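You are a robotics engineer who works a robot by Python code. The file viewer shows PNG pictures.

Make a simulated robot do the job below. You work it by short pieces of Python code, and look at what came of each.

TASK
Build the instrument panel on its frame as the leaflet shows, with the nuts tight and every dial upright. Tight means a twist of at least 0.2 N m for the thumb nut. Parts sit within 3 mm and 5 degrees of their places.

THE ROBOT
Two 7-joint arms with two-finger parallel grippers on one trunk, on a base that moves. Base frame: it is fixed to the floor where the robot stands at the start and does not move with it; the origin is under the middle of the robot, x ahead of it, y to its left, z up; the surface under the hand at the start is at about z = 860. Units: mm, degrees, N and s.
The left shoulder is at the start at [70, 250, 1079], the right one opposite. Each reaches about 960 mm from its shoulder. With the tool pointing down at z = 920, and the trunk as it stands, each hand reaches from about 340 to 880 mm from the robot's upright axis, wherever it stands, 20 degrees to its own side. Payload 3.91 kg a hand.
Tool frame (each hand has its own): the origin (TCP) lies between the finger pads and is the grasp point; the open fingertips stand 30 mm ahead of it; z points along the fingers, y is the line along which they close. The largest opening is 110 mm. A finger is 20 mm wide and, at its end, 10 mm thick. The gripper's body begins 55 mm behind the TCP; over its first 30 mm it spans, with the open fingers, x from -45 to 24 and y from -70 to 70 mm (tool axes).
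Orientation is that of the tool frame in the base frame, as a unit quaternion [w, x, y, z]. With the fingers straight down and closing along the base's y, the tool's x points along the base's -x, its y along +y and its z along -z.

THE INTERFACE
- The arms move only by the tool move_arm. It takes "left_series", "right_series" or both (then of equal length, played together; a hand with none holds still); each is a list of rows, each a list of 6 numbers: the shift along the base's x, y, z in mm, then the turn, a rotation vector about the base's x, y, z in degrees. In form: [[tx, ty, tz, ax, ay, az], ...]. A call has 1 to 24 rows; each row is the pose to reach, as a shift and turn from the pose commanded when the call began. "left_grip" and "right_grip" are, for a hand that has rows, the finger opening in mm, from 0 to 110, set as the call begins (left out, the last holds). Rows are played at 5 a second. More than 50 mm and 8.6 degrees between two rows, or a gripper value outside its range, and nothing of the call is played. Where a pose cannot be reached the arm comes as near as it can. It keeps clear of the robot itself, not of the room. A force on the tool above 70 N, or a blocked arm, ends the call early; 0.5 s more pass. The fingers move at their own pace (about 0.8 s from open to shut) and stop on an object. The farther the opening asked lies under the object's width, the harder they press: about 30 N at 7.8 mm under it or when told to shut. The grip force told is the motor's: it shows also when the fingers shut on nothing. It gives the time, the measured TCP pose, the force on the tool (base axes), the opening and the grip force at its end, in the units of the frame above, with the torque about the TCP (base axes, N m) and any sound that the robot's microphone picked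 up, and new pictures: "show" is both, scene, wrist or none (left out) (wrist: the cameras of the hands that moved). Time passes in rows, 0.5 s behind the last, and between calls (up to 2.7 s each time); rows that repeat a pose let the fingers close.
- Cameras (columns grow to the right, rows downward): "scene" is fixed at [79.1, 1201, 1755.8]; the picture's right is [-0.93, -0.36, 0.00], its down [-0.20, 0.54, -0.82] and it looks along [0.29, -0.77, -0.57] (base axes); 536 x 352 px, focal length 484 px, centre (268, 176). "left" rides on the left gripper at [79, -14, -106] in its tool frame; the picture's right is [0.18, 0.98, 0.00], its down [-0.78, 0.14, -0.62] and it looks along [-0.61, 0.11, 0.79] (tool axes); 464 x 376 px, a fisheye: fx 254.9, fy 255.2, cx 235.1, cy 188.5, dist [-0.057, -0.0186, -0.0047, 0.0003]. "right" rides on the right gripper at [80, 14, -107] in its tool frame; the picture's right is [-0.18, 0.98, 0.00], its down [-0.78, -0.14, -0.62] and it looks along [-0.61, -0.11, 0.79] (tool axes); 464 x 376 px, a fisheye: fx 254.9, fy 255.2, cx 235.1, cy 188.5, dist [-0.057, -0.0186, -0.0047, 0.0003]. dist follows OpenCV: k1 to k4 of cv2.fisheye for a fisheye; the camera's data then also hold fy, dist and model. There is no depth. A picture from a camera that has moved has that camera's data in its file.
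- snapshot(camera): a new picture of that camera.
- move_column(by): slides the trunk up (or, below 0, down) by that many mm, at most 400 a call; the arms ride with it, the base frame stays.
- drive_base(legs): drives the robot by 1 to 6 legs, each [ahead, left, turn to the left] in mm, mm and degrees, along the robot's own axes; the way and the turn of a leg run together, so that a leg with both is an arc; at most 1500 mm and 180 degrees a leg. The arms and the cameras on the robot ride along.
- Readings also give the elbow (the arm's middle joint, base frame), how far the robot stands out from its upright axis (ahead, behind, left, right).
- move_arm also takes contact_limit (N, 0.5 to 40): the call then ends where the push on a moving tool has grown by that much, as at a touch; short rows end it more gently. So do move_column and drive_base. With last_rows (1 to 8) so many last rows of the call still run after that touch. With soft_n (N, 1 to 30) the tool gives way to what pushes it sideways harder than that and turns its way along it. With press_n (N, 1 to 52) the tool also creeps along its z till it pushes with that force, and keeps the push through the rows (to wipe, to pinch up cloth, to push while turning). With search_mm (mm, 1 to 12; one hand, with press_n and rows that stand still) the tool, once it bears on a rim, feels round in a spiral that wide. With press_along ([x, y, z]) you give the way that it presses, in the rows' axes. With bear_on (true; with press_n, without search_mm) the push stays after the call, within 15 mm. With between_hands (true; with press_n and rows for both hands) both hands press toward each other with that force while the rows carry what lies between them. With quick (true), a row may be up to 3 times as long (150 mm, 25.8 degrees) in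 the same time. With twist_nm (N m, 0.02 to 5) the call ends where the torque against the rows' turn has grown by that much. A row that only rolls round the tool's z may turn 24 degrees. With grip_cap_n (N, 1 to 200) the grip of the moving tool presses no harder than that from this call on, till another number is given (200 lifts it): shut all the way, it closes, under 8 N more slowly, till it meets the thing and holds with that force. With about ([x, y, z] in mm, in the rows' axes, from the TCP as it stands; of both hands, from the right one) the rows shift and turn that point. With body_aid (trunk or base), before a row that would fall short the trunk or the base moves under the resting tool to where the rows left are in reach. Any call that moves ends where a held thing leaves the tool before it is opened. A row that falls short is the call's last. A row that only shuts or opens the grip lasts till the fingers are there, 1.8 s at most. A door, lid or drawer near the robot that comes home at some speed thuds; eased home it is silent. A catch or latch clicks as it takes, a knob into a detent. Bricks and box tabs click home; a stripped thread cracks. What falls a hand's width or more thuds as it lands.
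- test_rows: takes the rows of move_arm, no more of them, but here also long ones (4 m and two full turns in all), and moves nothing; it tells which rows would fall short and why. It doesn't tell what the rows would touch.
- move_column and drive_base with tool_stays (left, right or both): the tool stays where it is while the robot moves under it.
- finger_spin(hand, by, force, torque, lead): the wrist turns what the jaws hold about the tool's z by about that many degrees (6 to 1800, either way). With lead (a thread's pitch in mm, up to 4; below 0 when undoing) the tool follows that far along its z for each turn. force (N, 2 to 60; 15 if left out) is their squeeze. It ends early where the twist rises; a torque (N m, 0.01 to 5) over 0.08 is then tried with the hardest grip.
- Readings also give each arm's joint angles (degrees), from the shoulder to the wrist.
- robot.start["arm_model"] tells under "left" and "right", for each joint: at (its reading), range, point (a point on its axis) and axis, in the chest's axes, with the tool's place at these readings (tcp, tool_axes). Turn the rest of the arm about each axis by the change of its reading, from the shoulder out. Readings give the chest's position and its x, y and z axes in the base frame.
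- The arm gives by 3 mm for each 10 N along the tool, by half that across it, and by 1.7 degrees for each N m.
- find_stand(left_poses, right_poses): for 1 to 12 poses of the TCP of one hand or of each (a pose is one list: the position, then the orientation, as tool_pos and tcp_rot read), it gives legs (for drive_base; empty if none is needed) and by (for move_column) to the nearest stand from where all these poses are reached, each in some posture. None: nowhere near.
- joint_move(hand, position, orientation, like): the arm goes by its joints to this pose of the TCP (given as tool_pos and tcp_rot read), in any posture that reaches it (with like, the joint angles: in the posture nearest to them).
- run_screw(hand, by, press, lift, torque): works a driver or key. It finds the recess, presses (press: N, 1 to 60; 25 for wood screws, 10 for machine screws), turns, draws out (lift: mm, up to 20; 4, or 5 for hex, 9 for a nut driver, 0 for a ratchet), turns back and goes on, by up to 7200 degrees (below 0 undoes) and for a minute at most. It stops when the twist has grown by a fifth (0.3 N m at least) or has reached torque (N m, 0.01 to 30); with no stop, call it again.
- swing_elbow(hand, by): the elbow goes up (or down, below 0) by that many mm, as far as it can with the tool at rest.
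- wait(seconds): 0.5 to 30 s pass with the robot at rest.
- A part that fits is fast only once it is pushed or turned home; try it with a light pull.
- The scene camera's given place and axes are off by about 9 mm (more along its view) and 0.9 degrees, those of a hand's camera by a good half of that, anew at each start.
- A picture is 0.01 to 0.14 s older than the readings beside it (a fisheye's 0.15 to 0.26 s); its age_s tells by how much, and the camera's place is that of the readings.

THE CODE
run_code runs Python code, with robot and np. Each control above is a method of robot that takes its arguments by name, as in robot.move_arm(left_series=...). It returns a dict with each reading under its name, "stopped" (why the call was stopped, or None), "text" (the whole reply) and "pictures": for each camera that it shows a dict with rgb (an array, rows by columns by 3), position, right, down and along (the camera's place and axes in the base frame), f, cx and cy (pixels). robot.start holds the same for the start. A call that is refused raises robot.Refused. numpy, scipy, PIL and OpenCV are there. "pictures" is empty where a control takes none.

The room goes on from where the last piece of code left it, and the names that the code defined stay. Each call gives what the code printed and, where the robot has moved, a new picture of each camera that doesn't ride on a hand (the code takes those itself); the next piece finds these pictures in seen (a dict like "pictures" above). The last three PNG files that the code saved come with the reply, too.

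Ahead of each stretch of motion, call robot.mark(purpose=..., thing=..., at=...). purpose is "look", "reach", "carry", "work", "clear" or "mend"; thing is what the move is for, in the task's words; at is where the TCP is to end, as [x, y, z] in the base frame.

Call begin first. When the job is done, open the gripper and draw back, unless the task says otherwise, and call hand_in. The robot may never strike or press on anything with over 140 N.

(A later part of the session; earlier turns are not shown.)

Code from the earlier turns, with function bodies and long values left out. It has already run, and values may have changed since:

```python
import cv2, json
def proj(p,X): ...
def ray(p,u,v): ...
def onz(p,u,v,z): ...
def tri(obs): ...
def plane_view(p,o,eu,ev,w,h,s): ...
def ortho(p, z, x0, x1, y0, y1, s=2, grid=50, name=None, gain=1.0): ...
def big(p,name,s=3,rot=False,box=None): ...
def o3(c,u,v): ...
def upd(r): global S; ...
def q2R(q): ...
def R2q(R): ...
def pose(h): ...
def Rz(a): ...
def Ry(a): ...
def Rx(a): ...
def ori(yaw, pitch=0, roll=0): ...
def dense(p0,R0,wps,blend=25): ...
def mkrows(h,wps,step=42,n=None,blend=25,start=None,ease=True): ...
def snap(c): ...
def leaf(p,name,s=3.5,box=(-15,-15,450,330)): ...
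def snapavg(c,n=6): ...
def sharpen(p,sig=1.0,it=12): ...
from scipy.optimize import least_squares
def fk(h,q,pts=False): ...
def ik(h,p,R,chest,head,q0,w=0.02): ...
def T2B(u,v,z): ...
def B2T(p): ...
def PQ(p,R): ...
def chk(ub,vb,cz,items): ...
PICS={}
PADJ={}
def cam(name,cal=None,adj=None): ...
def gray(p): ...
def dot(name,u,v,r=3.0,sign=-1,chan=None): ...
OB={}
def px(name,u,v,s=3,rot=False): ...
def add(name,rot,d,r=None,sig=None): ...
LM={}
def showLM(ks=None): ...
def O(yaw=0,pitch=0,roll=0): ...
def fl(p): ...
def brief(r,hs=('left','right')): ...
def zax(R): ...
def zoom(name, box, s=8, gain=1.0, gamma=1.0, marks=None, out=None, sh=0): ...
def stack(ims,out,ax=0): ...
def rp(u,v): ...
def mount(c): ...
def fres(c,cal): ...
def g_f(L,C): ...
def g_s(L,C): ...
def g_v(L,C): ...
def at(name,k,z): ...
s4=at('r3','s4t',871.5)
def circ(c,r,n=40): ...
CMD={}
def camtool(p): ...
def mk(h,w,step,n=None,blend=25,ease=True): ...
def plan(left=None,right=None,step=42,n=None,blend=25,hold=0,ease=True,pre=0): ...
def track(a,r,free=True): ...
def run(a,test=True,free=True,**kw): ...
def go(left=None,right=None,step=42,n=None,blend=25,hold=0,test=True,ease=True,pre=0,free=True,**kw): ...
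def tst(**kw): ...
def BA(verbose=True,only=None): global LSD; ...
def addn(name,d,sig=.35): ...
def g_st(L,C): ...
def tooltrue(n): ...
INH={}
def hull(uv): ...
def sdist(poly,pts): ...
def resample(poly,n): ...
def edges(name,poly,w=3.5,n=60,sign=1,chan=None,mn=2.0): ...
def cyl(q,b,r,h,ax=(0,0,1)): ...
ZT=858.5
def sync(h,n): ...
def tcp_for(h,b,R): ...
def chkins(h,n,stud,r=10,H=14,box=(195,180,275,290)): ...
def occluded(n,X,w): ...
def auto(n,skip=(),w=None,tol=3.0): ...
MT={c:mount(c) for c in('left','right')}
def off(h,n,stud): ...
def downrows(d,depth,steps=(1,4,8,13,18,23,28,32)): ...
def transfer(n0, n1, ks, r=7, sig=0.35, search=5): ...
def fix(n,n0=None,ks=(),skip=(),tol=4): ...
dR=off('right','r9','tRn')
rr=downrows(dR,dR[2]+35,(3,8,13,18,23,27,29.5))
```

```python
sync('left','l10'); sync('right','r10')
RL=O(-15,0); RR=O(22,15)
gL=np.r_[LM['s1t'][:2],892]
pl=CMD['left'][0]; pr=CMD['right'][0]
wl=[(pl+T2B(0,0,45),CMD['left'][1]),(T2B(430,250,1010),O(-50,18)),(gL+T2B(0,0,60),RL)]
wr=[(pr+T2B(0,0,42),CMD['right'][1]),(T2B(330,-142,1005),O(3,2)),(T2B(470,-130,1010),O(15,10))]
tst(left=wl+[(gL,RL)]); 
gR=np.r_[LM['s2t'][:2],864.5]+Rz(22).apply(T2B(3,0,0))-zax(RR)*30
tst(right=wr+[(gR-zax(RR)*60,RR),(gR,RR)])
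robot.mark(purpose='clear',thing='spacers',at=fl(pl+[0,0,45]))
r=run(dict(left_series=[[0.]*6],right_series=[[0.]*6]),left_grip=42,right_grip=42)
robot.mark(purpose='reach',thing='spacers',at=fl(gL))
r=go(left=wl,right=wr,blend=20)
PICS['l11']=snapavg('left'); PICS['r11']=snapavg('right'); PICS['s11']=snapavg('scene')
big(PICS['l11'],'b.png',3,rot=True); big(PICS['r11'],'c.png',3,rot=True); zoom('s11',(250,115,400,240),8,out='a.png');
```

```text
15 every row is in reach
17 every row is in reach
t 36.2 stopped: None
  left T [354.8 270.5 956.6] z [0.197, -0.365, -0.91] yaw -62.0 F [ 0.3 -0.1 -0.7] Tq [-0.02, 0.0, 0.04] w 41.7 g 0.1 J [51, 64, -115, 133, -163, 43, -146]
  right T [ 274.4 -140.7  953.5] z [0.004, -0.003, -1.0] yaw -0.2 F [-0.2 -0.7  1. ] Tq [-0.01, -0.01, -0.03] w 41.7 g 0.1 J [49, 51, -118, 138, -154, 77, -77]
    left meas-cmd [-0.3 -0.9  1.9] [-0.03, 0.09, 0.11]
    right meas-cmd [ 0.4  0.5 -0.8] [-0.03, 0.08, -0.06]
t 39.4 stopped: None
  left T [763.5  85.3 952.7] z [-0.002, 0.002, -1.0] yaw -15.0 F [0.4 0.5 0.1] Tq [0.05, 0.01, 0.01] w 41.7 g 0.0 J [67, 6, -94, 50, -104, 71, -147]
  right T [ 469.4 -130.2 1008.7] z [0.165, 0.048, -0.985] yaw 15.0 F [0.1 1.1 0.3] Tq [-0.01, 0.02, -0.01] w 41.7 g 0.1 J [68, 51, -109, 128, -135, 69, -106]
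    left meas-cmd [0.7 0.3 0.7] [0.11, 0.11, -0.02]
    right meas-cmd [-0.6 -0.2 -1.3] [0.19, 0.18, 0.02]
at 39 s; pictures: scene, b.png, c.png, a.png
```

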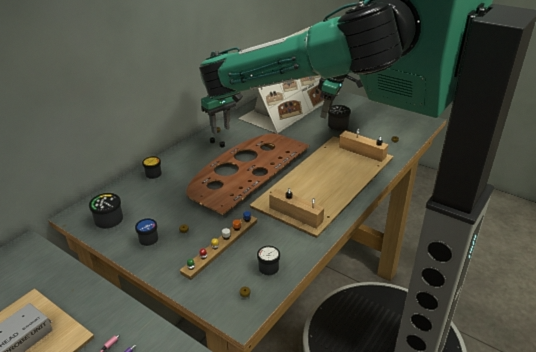

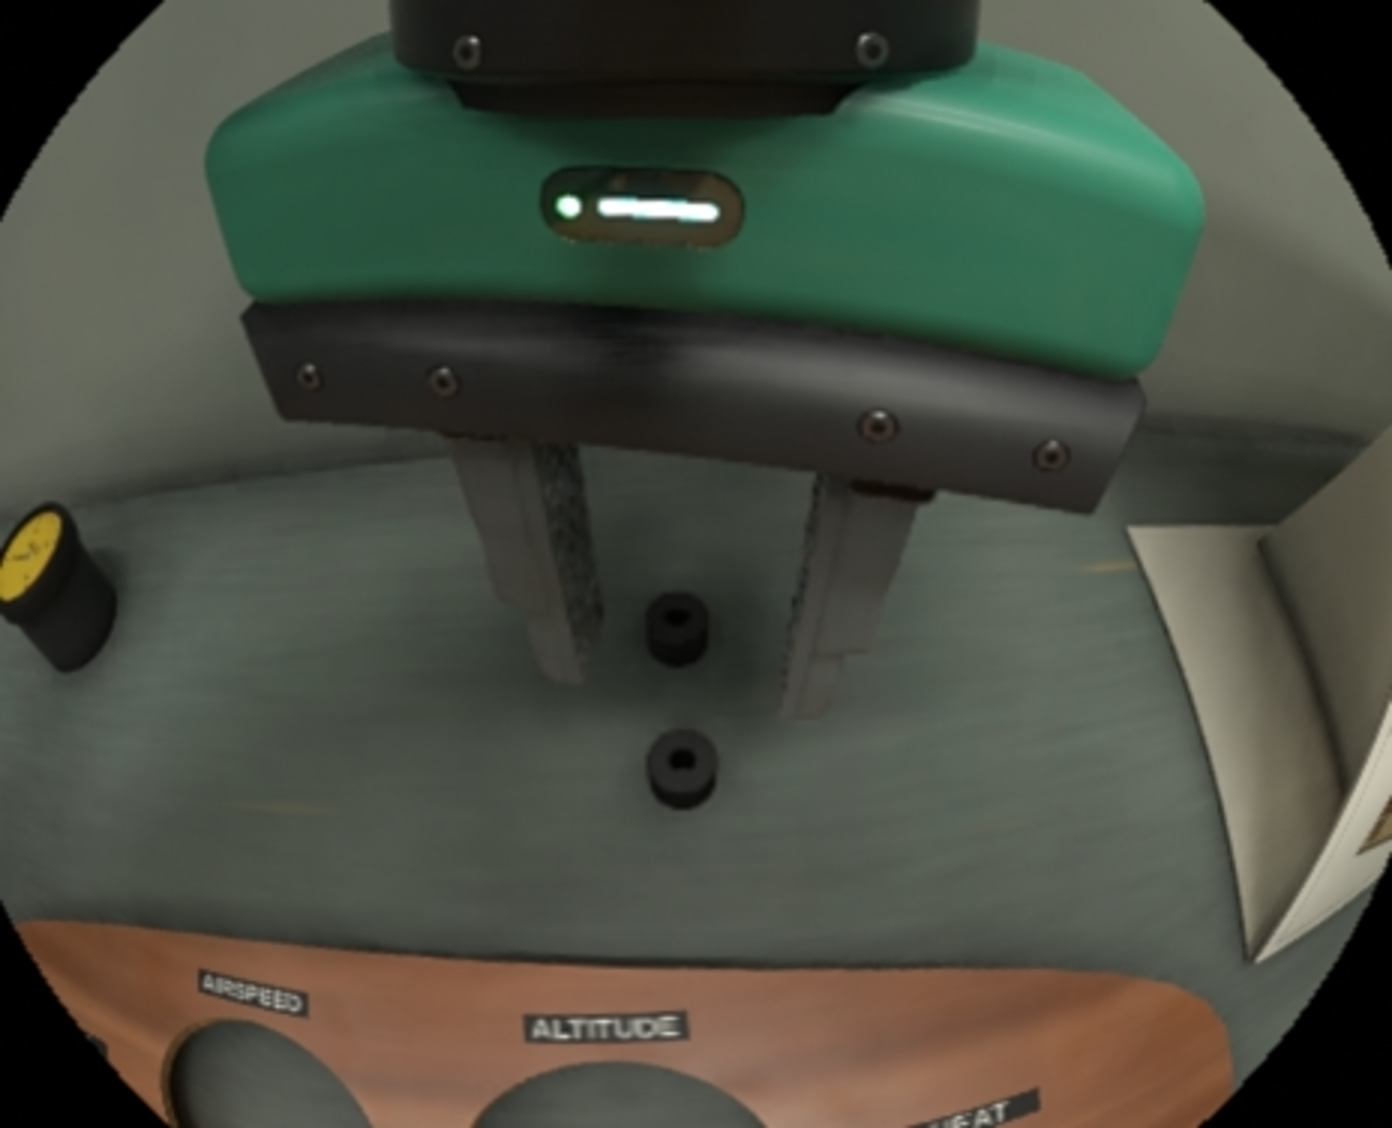

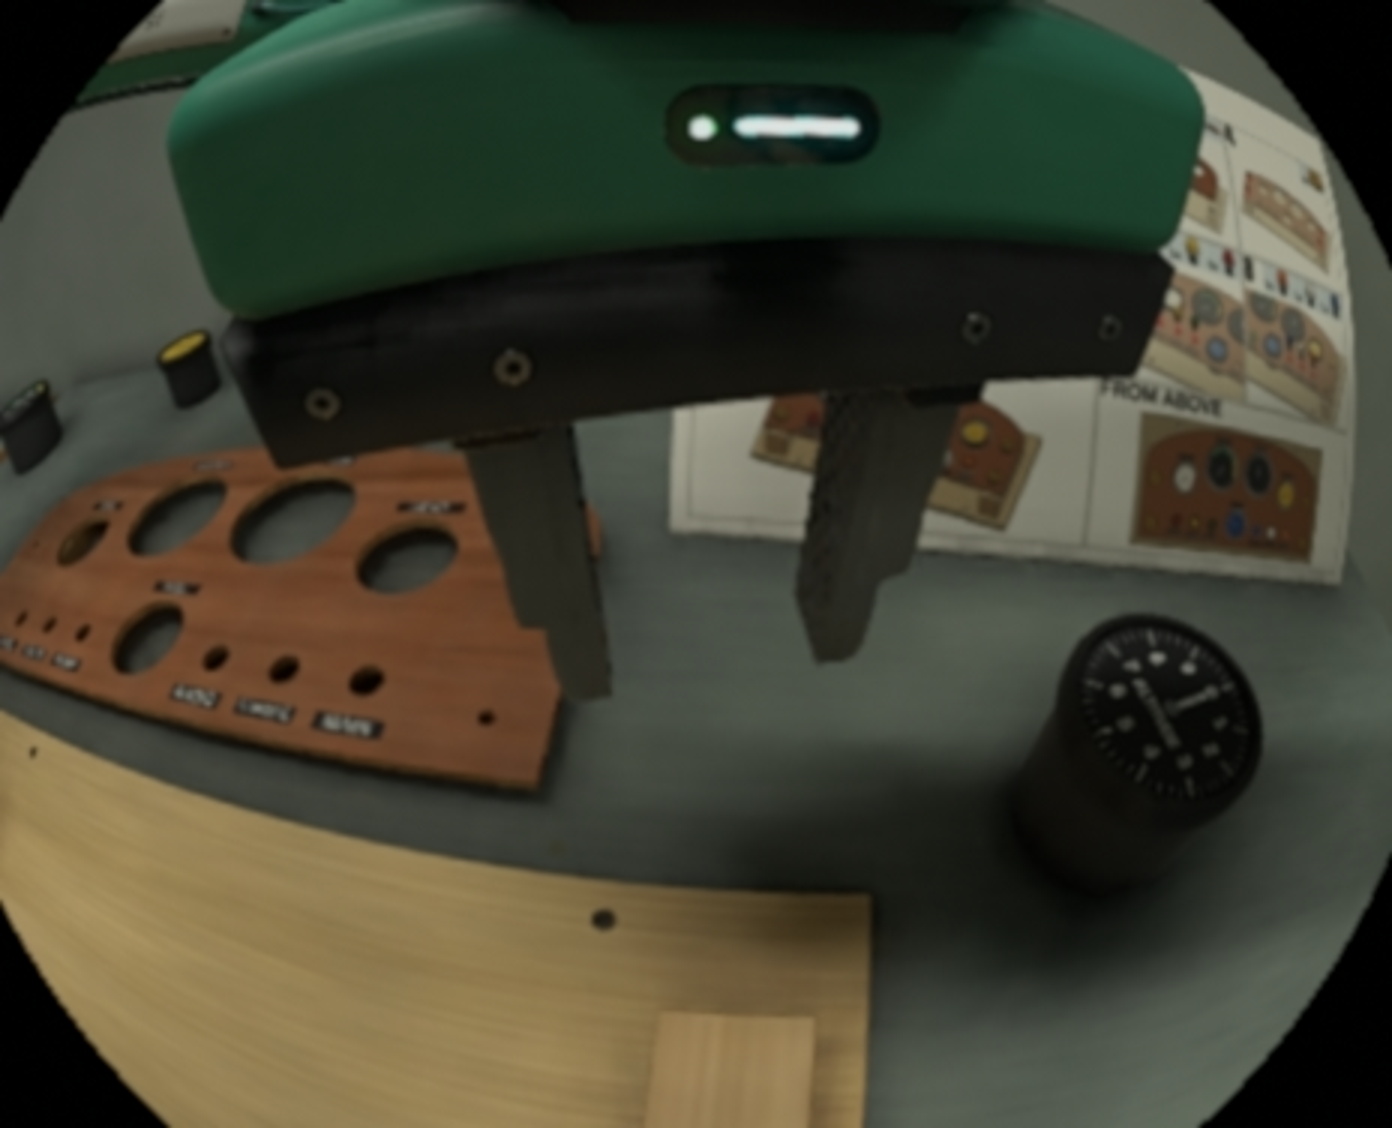

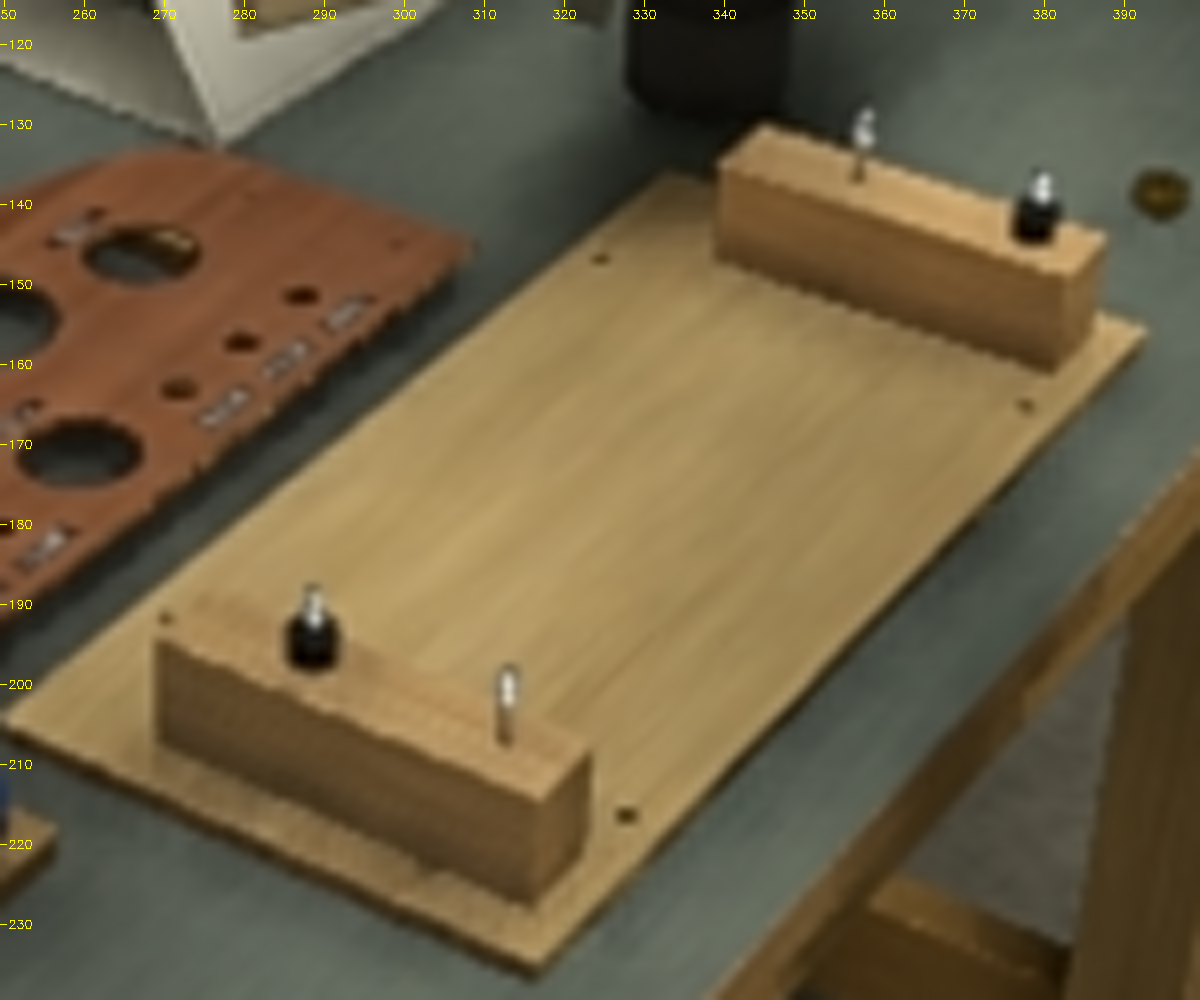

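```python
add('l11',True,dict(s1t=(682,760),s2t=(677,617)),5.5); add('l11',True,dict(lfBL=(1252,964),lfB2=(1127,527)))
auto('r11'); add('r11',True,dict(cTR=(872,894),pBR=(537,786),lfBL=(670,531),lfBR=(1339,583)))
BA(only=['l11','r11']); showLM(['s1t','s2t','lfBL'])
def fitcyl(n,b,r,h,ztab=None,w=3.5,free_r=True,sign=1,keep=None,**kw):
    q=cam(n); b=np.array(b,float)
    for it in range(2):
        E=edges(n,cyl(q,b,r,h),w=w,sign=sign,**kw)
        if keep is not None: E=E[keep(E,proj(q,b+[0,0,h/2]))]
        f=lambda x: np.r_[sdist(cyl(q,np.r_[x[:2],b[2]],r,h),E)-x[2],x[2]*.5]
        s=least_squares(f,np.r_[b[:2],0],loss='soft_l1',f_scale=.3); b[:2]=s.x[:2]; w=2
    print(n,'fit',B2T(b),'bias %.2f rms %.2f n %d'%(s.x[2],np.sqrt(np.mean(s.fun**2)),len(E)))
    return b
b1=fitcyl('l11',np.r_[LM['s1t'][:2],ZT],10,14); b2=fitcyl('l11',np.r_[LM['s2t'][:2],ZT],10,14)
sync('left','l11')
gL=np.r_[b1[:2],ZT+33]
robot.mark(purpose='reach',thing='spacers',at=fl(gL))
r=go(left=[(gL,RL)],step=24)
r=run(dict(left_series=[[0.]*6]),left_grip=8)
PICS['l12']=snapavg('left'); zoom('l12',(180,170,290,270),7,2,.7,out='a.png');
```

```text
r11 ['hLf', 'hRn', 'bLf', 'bRf', 'a1', 'a2', 'a3', 'a4', 'a5', 'a6']
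left [-0.21, 0.37, -11.77, -0.56, 0.05, 0.31] sd [0.11, 0.22, 0.45, 0.05, 0.05, 0.04]
right [2.56, -4.56, -3.2, -0.14, 0.66, -0.21] sd [0.12, 0.26, 0.44, 0.08, 0.05, 0.04]
scene [3.15, 4.43, 7.35, 0.15, -0.26, 0.47] sd [2.58, 2.83, 2.48, 0.11, 0.1, 0.09]
l11 4 rms 0.15 worst lfB2 0.19 [0.21, -1.23, 0.42, -0.01, -0.0, -0.01]
r11 14 rms 0.31 worst cTR 0.82 [0.52, -1.27, -0.59, -0.02, 0.0, -0.06]
s1t [762.   85.9 871.9] [0.6 0.5 1.1]
s2t [809.9  83.6 872.3] [0.7 0.6 1. ]
lfBL [650.2 -97.3 862.4] [0.8 0.7 1. ]
l11 fit [761.5  85.9 858.5] bias -0.06 rms 0.20 n 60
l11 fit [809.9  83.5 858.5] bias -0.10 rms 0.14 n 60
t 41.2 stopped: None
  left T [761.4  86.2 890.7] z [0.0, 0.0, -1.0] yaw -15.0 F [ 0.8 -1.1  0.3] Tq [0.02, -0.04, 0.03] w 42.1 g 0.1 J [62, 1, -95, 40, -104, 65, -152]
    left meas-cmd [-0.1  0.3 -0.8] [-0.0, 0.0, -0.02]
t 41.7 stopped: None
  left T [761.7  87.1 890.7] z [-0.002, 0.0, -1.0] yaw -15.0 F [0.1 0.3 1.5] Tq [0.03, -0.0, 0.0] w 18.8 g 29.2 J [62, 1, -95, 40, -105, 65, -152]
    left meas-cmd [ 0.2  1.1 -0.6] [0.0, 0.11, -0.01]
at 42 s; pictures: scene, a.png
```

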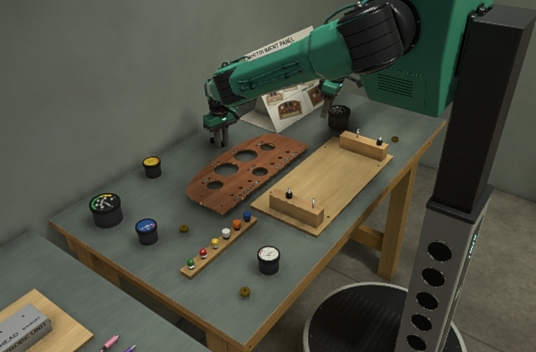

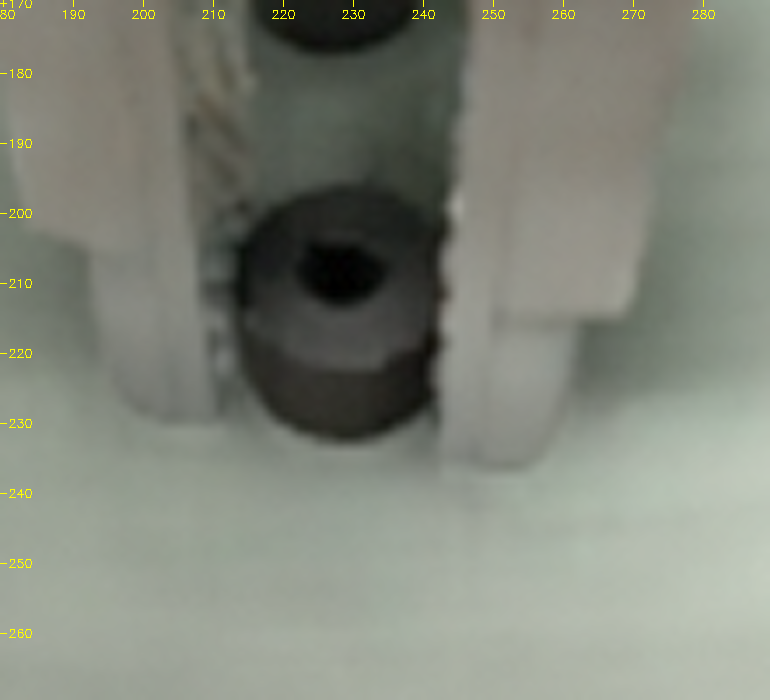

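```python
def inhand(h,n,b,r,H,keepang=.6):
    keep=lambda E,c: np.abs(E[:,0]-c[0])<keepang*r*255/160
    b=fitcyl(n,b,r,H,keep=keep,n=80) if False else b
def fitheld(h,n,zb,r,H,b0=None,frac=.75):
    q=cam(n); t,R=tooltrue(n); b=np.array(b0,float); b[2]=zb; w=3.5
    for it in range(2):
        E=edges(n,cyl(q,b,r,H),w=w,n=90)
        # keep the arcs that face along the tool's x (not hidden by fingers)
        c=proj(q,b+[0,0,H/2]); ey=proj(q,b+[0,0,H/2]+R.apply([0,r,0]))-c
        E=E[np.abs((E-c)@ey/(ey@ey))<frac]
        f=lambda x: np.r_[sdist(cyl(q,np.r_[x[:2],zb],r,H),E)-x[2],x[2]*.5,R.inv().apply(np.r_[x[:2],zb]-t)[1]*.5]
        s=least_squares(f,np.r_[b[:2],0],loss='soft_l1',f_scale=.3); b[:2]=s.x[:2]; w=2
    INH[h]=(R.inv().apply(b-t),R.inv().apply([0,0,1]))
    print(n,'held',INH[h][0],'bias %.2f rms %.2f n %d'%(s.x[2],np.sqrt(np.mean(s.fun**2)),len(E)))
    return b
b=fitheld('left','l12',ZT,10,14,b1); print(B2T(b))
print(B2T(fitheld('right','r5',ZT,10,14,s4)))
RLs=O(-20,0); eL=tcp_for('left',LM['tLn']+[0,0,5],RLs)
pl=CMD['left'][0]
wl=[(pl+T2B(-10,5,60),RL),(T2B(480,235,1000),RLs),(eL+T2B(30,0,6),RLs),(eL,RLs)]
gR=np.r_[b2[:2],ZT+5.2]+Rz(22).apply(T2B(3,0,0))-zax(RR)*30
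wr=[(T2B(620,-20,1000),O(20,14)),(gR-zax(RR)*55,RR)]
tst(left=wl+[(eL-[0,0,40],RLs)])
robot.mark(purpose='carry',thing='spacers',at=fl(eL-[0,0,37]))
r=go(left=wl,right=wr,blend=30,hold=1)
PICS['l13']=snapavg('left'); PICS['r13']=snapavg('right')
auto('l13',tol=4)
big(PICS['l13'],'b.png',3,rot=True); big(PICS['r13'],'c.png',3,rot=True); stack([chkins('left','l13','tLn')],'a.png')
```

```text
l12 held [-1.   0.  31.5] bias -0.10 rms 0.25 n 39
[762.4  87.1 858.5]
r5 held [-0.5 -0.5 34.2] bias -0.18 rms 0.25 n 41
[ 348.2 -370.8  858.5]
16 every row is in reach
t 46.0 stopped: None
  left T [276.6 267.  988.7] z [0.006, -0.002, -1.0] yaw -20.2 F [ 0.2  0.4 -0.6] Tq [0.03, 0.02, -0.02] w 18.8 g 29.6 J [50, 54, -115, 143, -152, 80, -99]
  right T [793.1  76.8 947.4] z [0.237, 0.093, -0.967] yaw 21.8 F [ 0.2 -0.3  0.3] Tq [-0.01, 0.01, -0.01] w 41.7 g 0.0 J [68, 4, -100, 52, -110, 55, -146]
    left meas-cmd [-0.3 -1.9  0.1] [-0.13, -0.34, -0.17]
    right meas-cmd [0.8 0.4 1.6] [-0.17, 0.22, -0.19]
l13 ['bLn', 'bRn', 'n3']
left bottom-stud [ 0.7 -0.7  3.3]
at 46 s; pictures: scene, b.png, c.png, a.png
```

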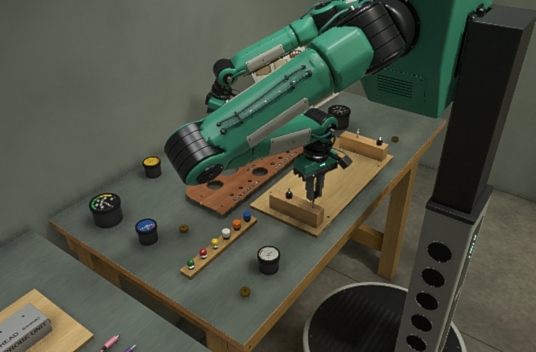

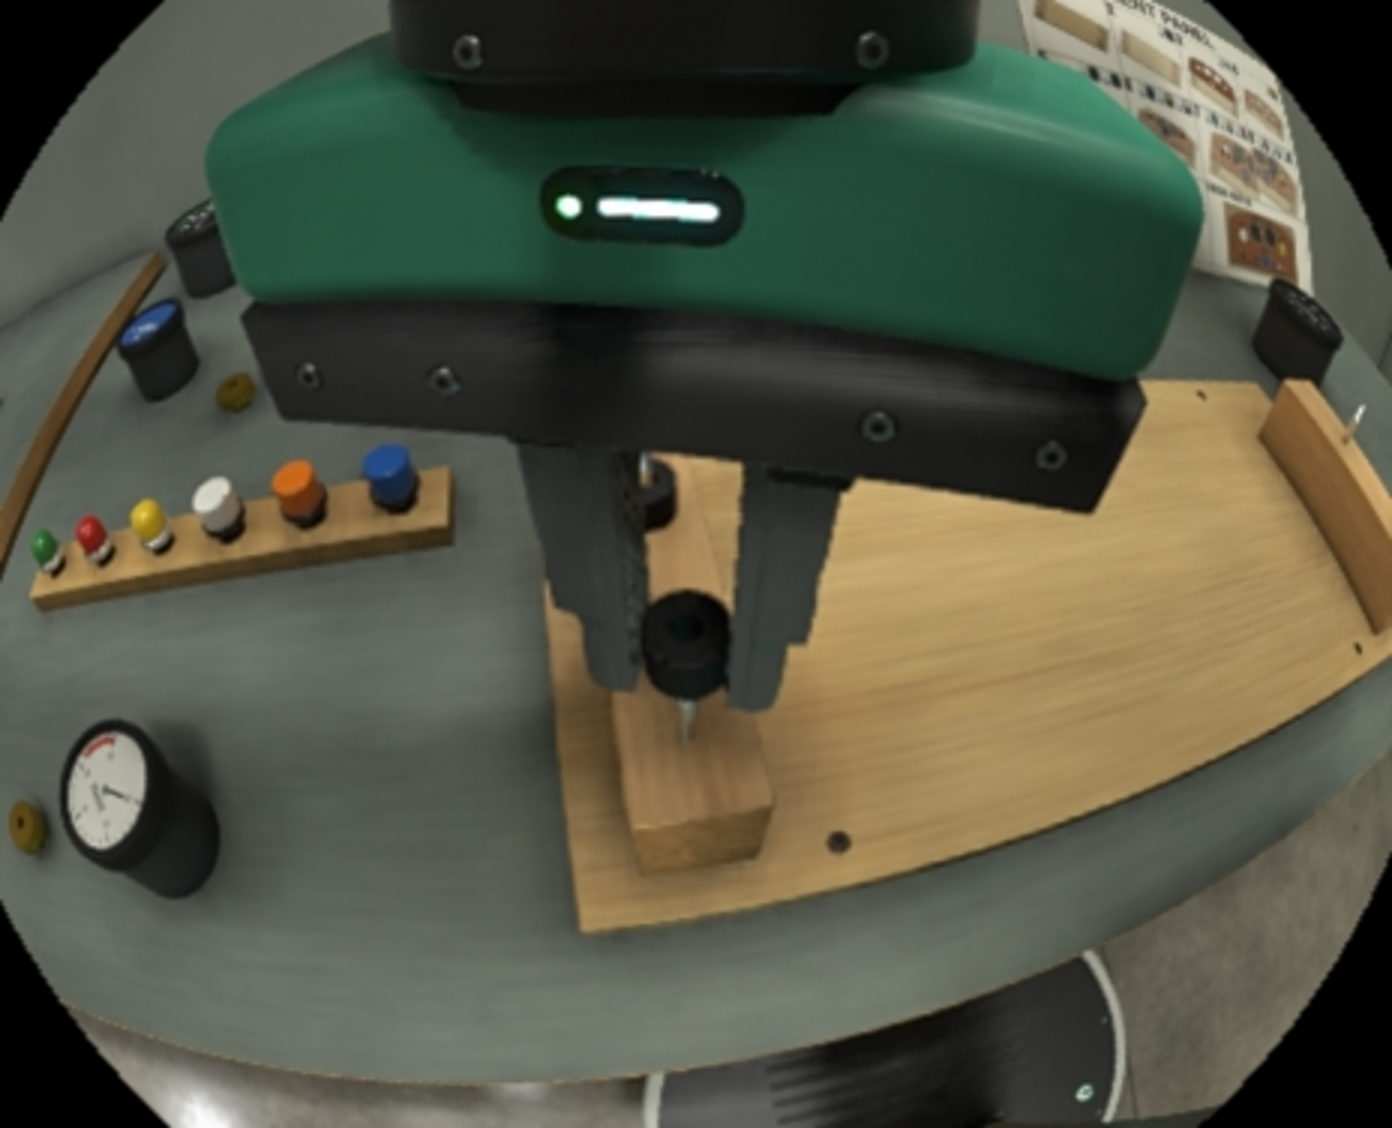

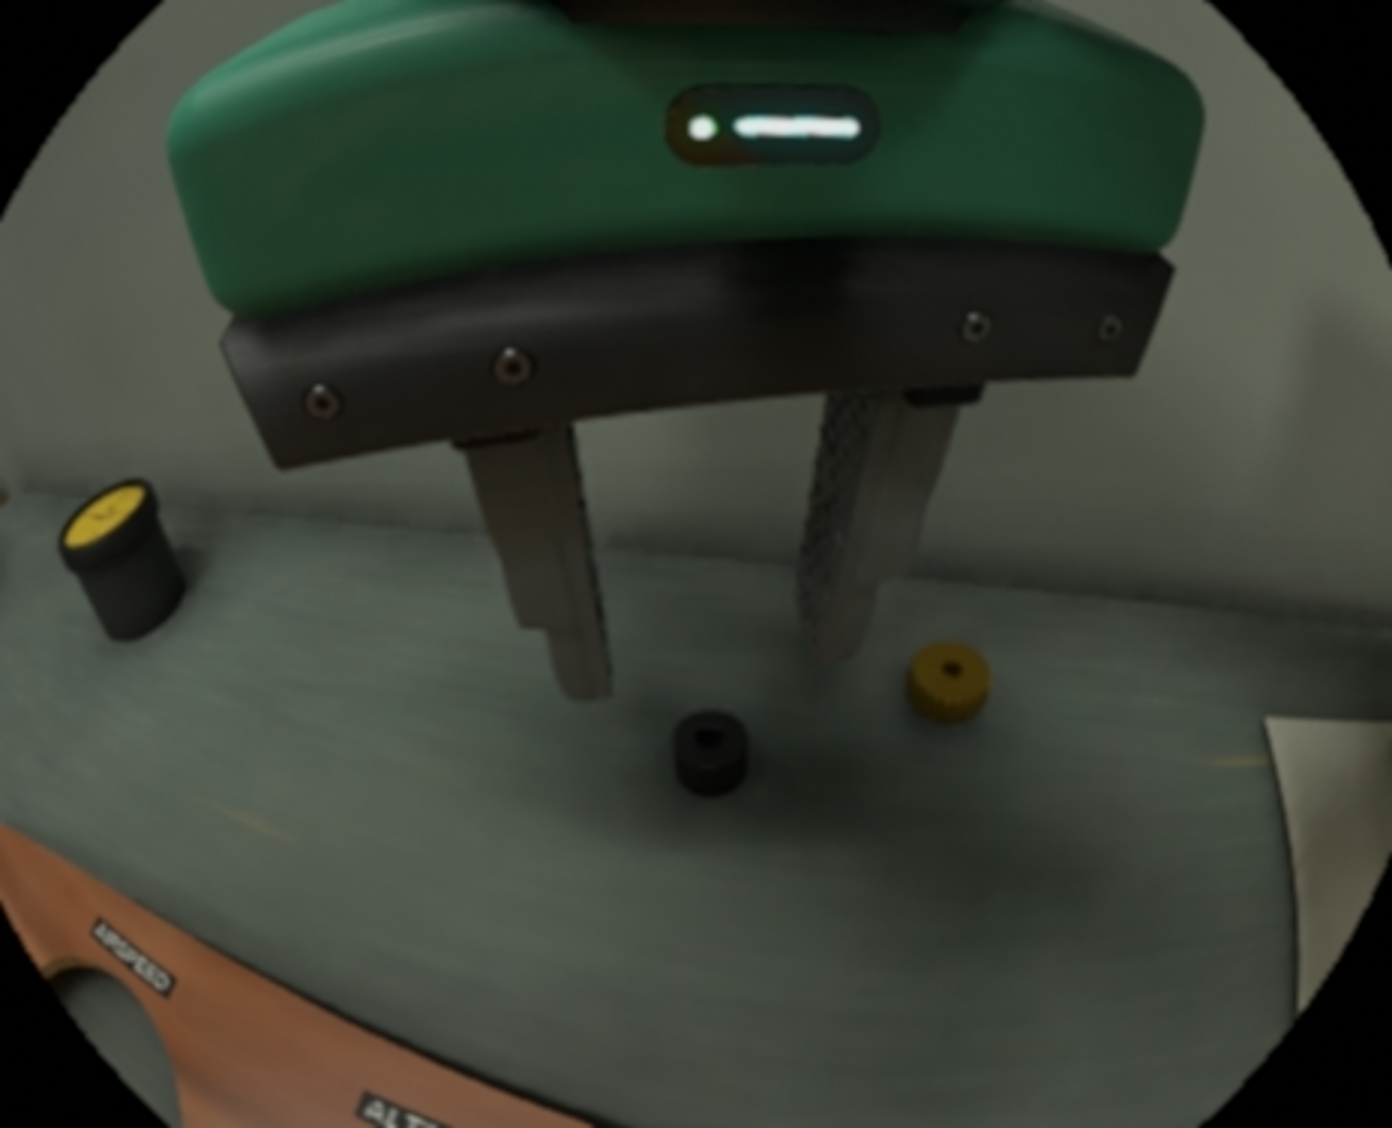

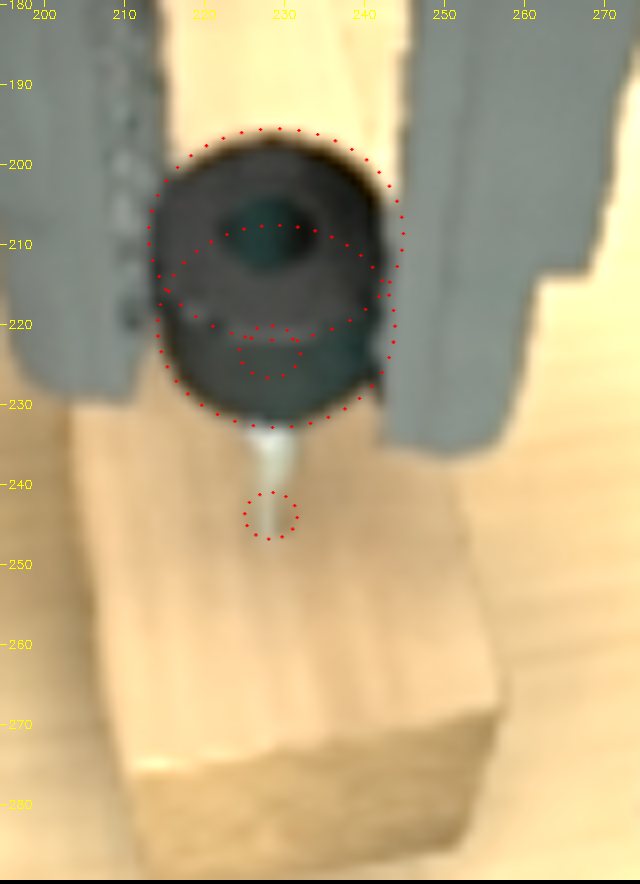

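```python
add('l13',True,dict(bRf=(1201,395)),2.8,.3); add('l13',True,dict(tRf=(1362,405),cTR=(1257,383),cBL=(581,933)))
add('l13',True,dict(n2=(237,384)),2.5,.4); add('s2',False,dict(cBL=(951,703)))
addn('l13',dict(fLn=(228.4,243.9)),.5)
add('r13',True,dict(s2t=(708,738)),5.5,.35); add('r13',True,dict(n1t=(952,669)),4.5); add('r13',True,dict(lfB2=(1265,717)))
BA(only=['l13','r13']); showLM(['n1t','s2t','tLn'])
def slide(h,dz):
    m=cam(MT[h]); b,ax=INH[h]; d=b+7*ax-m['position']; INH[h]=(b+d*dz/(d@-ax),ax)
slide('left',.5); print(INH['left'])
dL=off('left','l13','tLn'); print(B2T(dL)); sync('left','l13'); sync('right','r13')
b2=fitcyl('r13',b2,10,14)
gR=np.r_[b2[:2],ZT+5.6]+Rz(22).apply(T2B(3,0,0))-zax(RR)*30
rl=downrows(dL,dL[2]+34,(.5,3,7,12,17,22,27,31))
rr=mk('right',[(gR,RR)],20,n=len(rl)-1); rr+=rr[-1:]
robot.mark(purpose='carry',thing='spacers',at=fl(CMD['left'][0]-[0,0,36]))
r=run(dict(left_series=[fl(x) for x in rl],right_series=rr),contact_limit=6)
PICS['l14']=snapavg('left'); PICS['r14']=snapavg('right')
stack([chkins('left','l14','tLn',box=(195,160,275,260)),zoom('r14',(190,170,280,270),8,2,.8)],'a.png',1); print(B2T(gR))
```

```text
left [-0.13, 0.34, -11.7, -0.56, 0.01, 0.32] sd [0.11, 0.22, 0.44, 0.05, 0.05, 0.04]
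right [2.61, -4.57, -3.1, -0.14, 0.63, -0.18] sd [0.11, 0.25, 0.43, 0.08, 0.05, 0.04]
scene [2.89, 4.52, 7.88, 0.16, -0.25, 0.5] sd [2.51, 2.74, 2.42, 0.1, 0.1, 0.08]
l13 9 rms 0.29 worst tRf 0.66 [-0.56, 0.17, 0.75, -0.04, 0.03, 0.0]
r13 3 rms 0.21 worst s2t 0.30 [0.28, 1.34, -0.01, 0.02, -0.0, -0.0]
n1t [846.   15.9 871.3] [0.9 0.9 1.1]
s2t [810.6  82.8 871.3] [0.7 0.5 0.9]
tLn [278.  268.5 952. ] [0.3 0.4 0.4]
(array([-1.3,  0.1, 32. ]), array([ 0.,  0., -1.]))
[ 0.3 -0.6  3.7]
r13 fit [809.9  82.  858.5] bias -0.11 rms 0.15 n 60
t 47.5 stopped: stopped in row 4 (left hand): the force on the tool changed by as much as was asked; the commanded pose now lies on the row's line, as far along as the tool got
  left T [276.2 269.8 982.6] z [0.004, -0.0, -1.0] yaw -20.2 F [ 0.3 -0.7 -1.1] Tq [0.03, -0.0, -0.01] w 18.7 g 29.6 J [50, 54, -115, 143, -152, 80, -99]
  right T [795.6  78.  931.4] z [0.242, 0.101, -0.965] yaw 22.3 F [ 0.5  0.7 -0.3] Tq [0.01, 0.0, 0.01] w 41.7 g 0.1 J [67, 3, -100, 48, -110, 53, -148]
  !! ["stopped in row 4 (left hand): the force on the tool changed by as much as was asked; the commanded pose now lies on the row's line, as far along as the tool got"]
    left meas-cmd [-0.4  0.9 32.6] [0.06, 0.06, 0.0]
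    right meas-cmd [-9.9 -2.2 38.3] [0.14, -0.17, 0.3]
left bottom-stud [-0.2  0.6 -1.6]
[805.5  80.2 893.1]
at 48 s; pictures: scene, a.png
```

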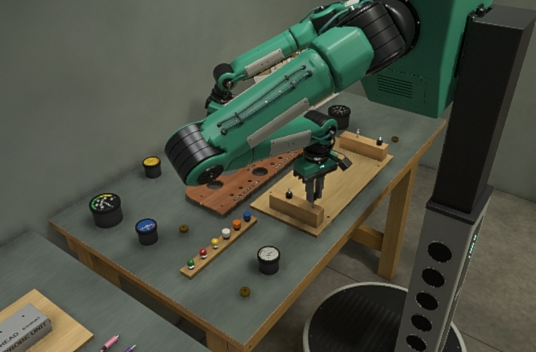

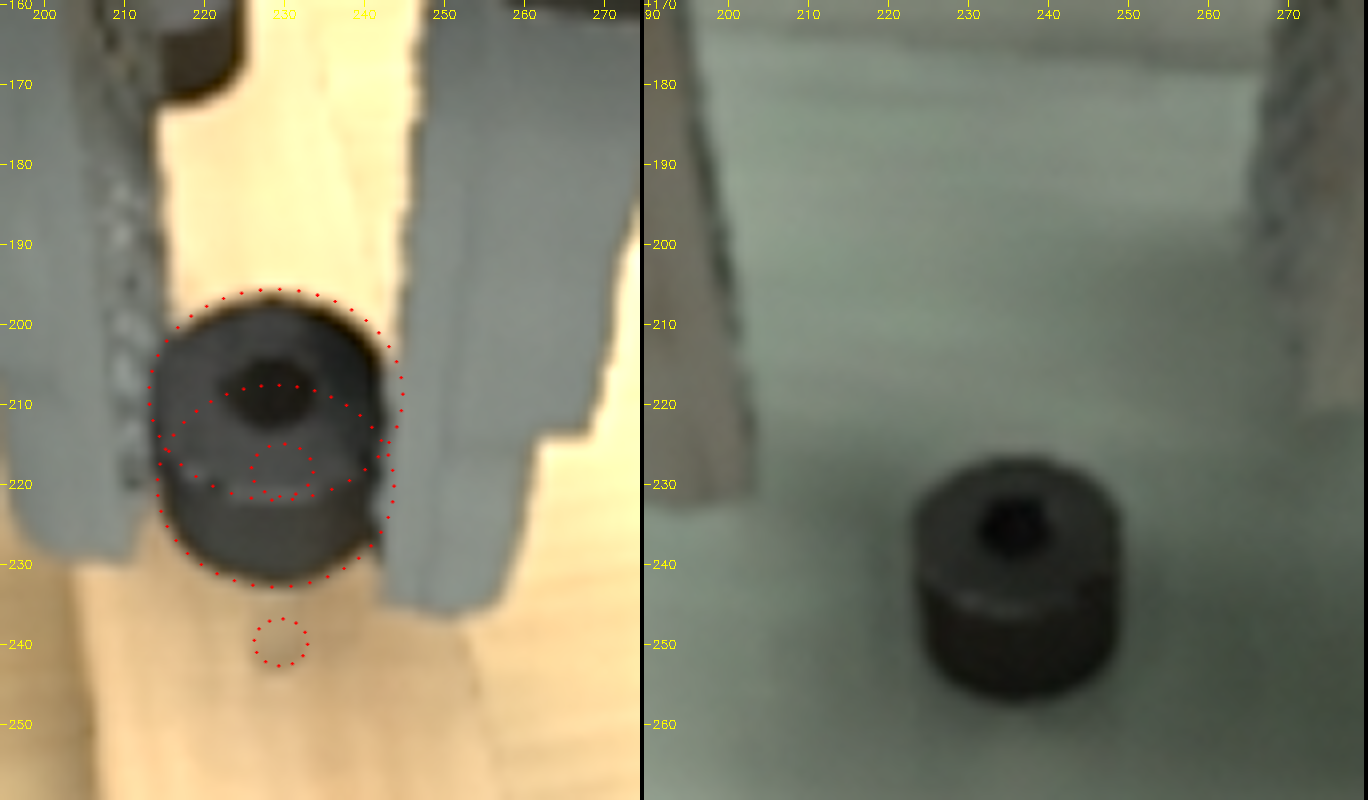

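```python
fix('l14','l13',['tRf','cTR','cBL','bRf','n2']); BA(only=['l14']); print(B2T(off('left','l14','tLn')))
stack([zoom('l13',(205,215,255,270),12,1,1,[proj(cam('l13'),circ(LM['fLn'],2.8,12))]),zoom('l14',(205,215,255,270),12,1,1,[proj(cam('l14'),circ(LM['fLn'],2.8,12))])],'a.png',1)
```

```text
l14 ['bLn', 'bRn']
l14 transferred ['cTR', 'cBL', 'bRf', 'n2']
left [-0.12, 0.33, -11.8, -0.57, 0.0, 0.33] sd [0.11, 0.22, 0.43, 0.05, 0.04, 0.04]
right [2.63, -4.56, -3.18, -0.13, 0.63, -0.18] sd [0.11, 0.25, 0.42, 0.08, 0.05, 0.04]
scene [2.74, 4.78, 7.74, 0.16, -0.24, 0.5] sd [2.5, 2.74, 2.41, 0.1, 0.09, 0.08]
l14 6 rms 0.17 worst bRn 0.27 [-0.17, -0.35, 0.78, -0.02, -0.01, -0.02]
[-0.3  0.1 -0.8]
at 48 s; pictures: a.png
```

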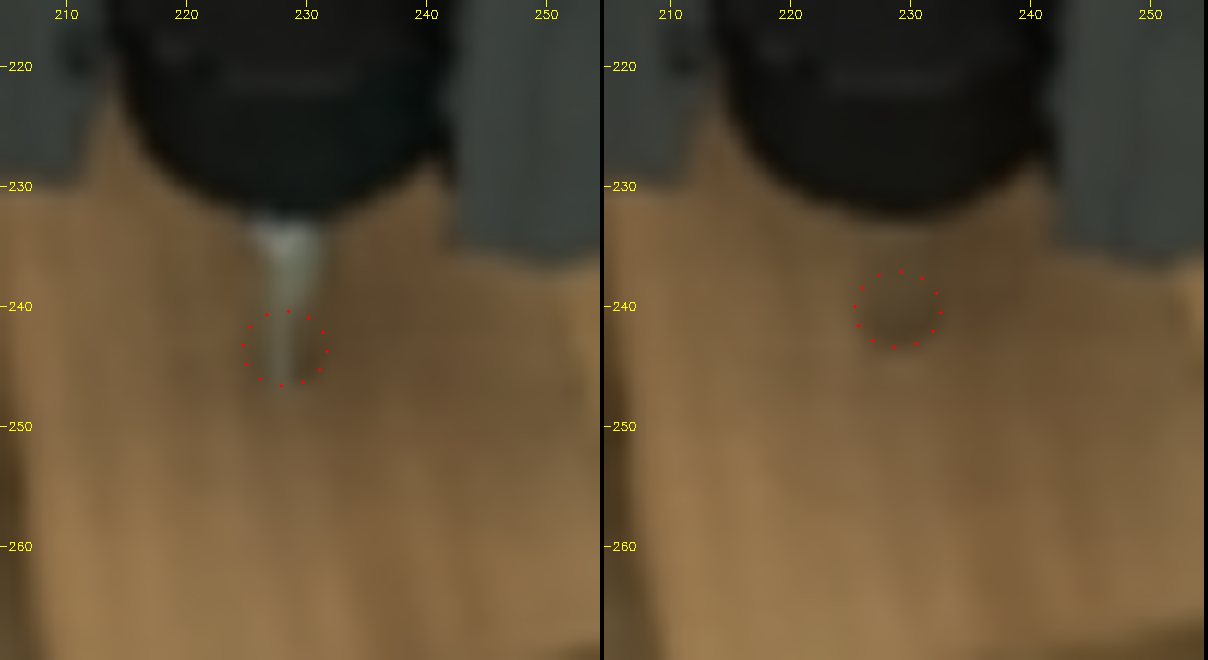

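```python
r=run(dict(left_series=[[0.]*6]*2),press_n=8,search_mm=2,press_along=[0,0,-1],free=False)
PICS['l15']=snapavg('left')
fix('l15','l14',['cTR','cBL','bRf','n2']); BA(False)
stack([chkins('left','l15','tLn',box=(195,160,275,260))],'a.png',1)
```

```text
t 52.4 stopped: stopped in row 2 (left hand): it sank and bears again, or is held from two sides; the commanded pose is now the measured one
  left T [276.7 270.  952.9] z [-0.006, 0.0, -1.0] yaw -20.2 F [0.3 0.2 0.1] Tq [0.0, 0.0, -0.01] w 18.7 g 30.6 J [48, 53, -116, 138, -154, 76, -100]
  !! ['the left tool went since the first touch: [0.9, 0.7, -19.5]', 'stopped in row 2 (left hand): it sank and bears again, or is held from two sides; the commanded pose is now the measured one']
    left meas-cmd [  0.6   0.3 -29.7] [0.08, 0.63, 0.0]
l15 ['bLn']
l15 transferred ['cTR', 'cBL', 'bRf', 'n2']
left bottom-stud [  0.7   0.3 -32. ]
at 52 s; pictures: scene, a.png
```

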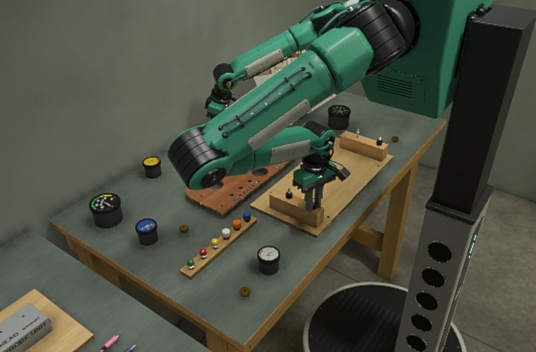

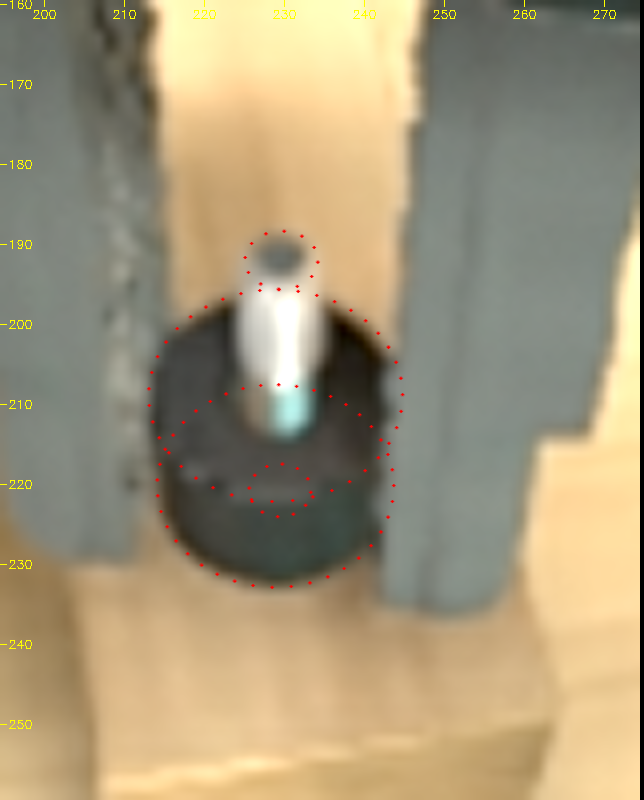

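```python
sync('left','l15')
b2=fitcyl('r14',b2,10,14); sync('right','r14')
RR=O(22,15); gR=np.r_[b2[:2],ZT+5.6]+Rz(22).apply(T2B(3,0,0))-zax(RR)*30
robot.mark(purpose='reach',thing='spacers',at=fl(gR))
pl=CMD['left'][0]
a=plan(right=[(gR,RR)],n=4); a['left_series']=[[0.]*6,[0.]*6,[0,0,18,0,0,0],[0,0,40,0,0,0]]
r=run(a,left_grip=50)
r=run(dict(right_series=[[0.]*6]),right_grip=8)
PICS['r15']=snapavg('right'); print(B2T(tooltrue('r15')[0]),B2T(gR))
b=fitheld('right','r15',ZT,10,14,b2)
zoom('r15',(190,170,280,270),7,2,.8,[proj(cam('r15'),circ(b,10)),proj(cam('r15'),circ(b+[0,0,14],10))],out='a.png');
def orthoT(n,z,u0,u1,v0,v1,s=3,gain=1.0,grid=50,sh=0):
    p=cam(n) if isinstance(n,str) else n
    if sh: p=sharpen(p,sh,10)
    im=plane_view(p,T2B(u1,v1,z),T2B(0,-1,0),T2B(-1,0,0),v1-v0,u1-u0,s)
    im=np.ascontiguousarray(np.clip(im*float(gain),0,255).astype(np.uint8))
    if grid:
        for x in range(int(np.ceil(u0/grid)*grid),int(u1)+1,grid):
            r_=int(round((u1-x)*s)); cv2.line(im,(0,r_),(8,r_),(0,255,255),1); cv2.putText(im,str(x),(10,r_+4),0,.4,(255,255,0),1)
        for y in range(int(np.ceil(v0/grid)*grid),int(v1)+1,grid):
            c=int(round((v1-y)*s)); cv2.line(im,(c,0),(c,8),(0,255,255),1); cv2.putText(im,str(y),(c-10,20),0,.4,(255,255,0),1)
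    return im
stack([orthoT('l2',878,480,740,-90,410,3,1.3)],'b.png')
```

```text
r14 fit [809.6  82.3 858.5] bias -0.27 rms 0.12 n 60
t 53.7 stopped: None
  left T [276.9 270.  990.9] z [-0.008, -0.002, -1.0] yaw -20.2 F [0.6 1.  0.1] Tq [-0.02, -0.01, 0.01] w 50.1 g 0.0 J [50, 54, -114, 144, -150, 80, -100]
  right T [805.   80.3 891.7] z [0.24, 0.1, -0.965] yaw 22.3 F [-0.3 -0.5 -0.6] Tq [-0.02, -0.01, 0.01] w 41.7 g 0.1 J [63, -3, -99, 35, -107, 50, -156]
    left meas-cmd [-0.8  0.7 -1. ] [-0.08, 0.24, 0.13]
    right meas-cmd [-0.1 -0.2 -1.4] [0.1, -0.06, 0.3]
t 54.3 stopped: None
  right T [805.2  80.4 891.9] z [0.241, 0.1, -0.965] yaw 22.2 F [0.4 0.2 0.1] Tq [-0.01, 0.01, 0.0] w 17.7 g 29.8 J [63, -3, -99, 35, -107, 50, -156]
    right meas-cmd [ 0.1 -0.  -0.8] [0.09, -0.04, 0.1]
[805.3  80.2 892.8] [805.1  80.5 893.1]
r15 held [ 3.2 -0.7 34.6] bias -0.11 rms 0.13 n 40
at 54 s; pictures: scene, a.png, b.png
```

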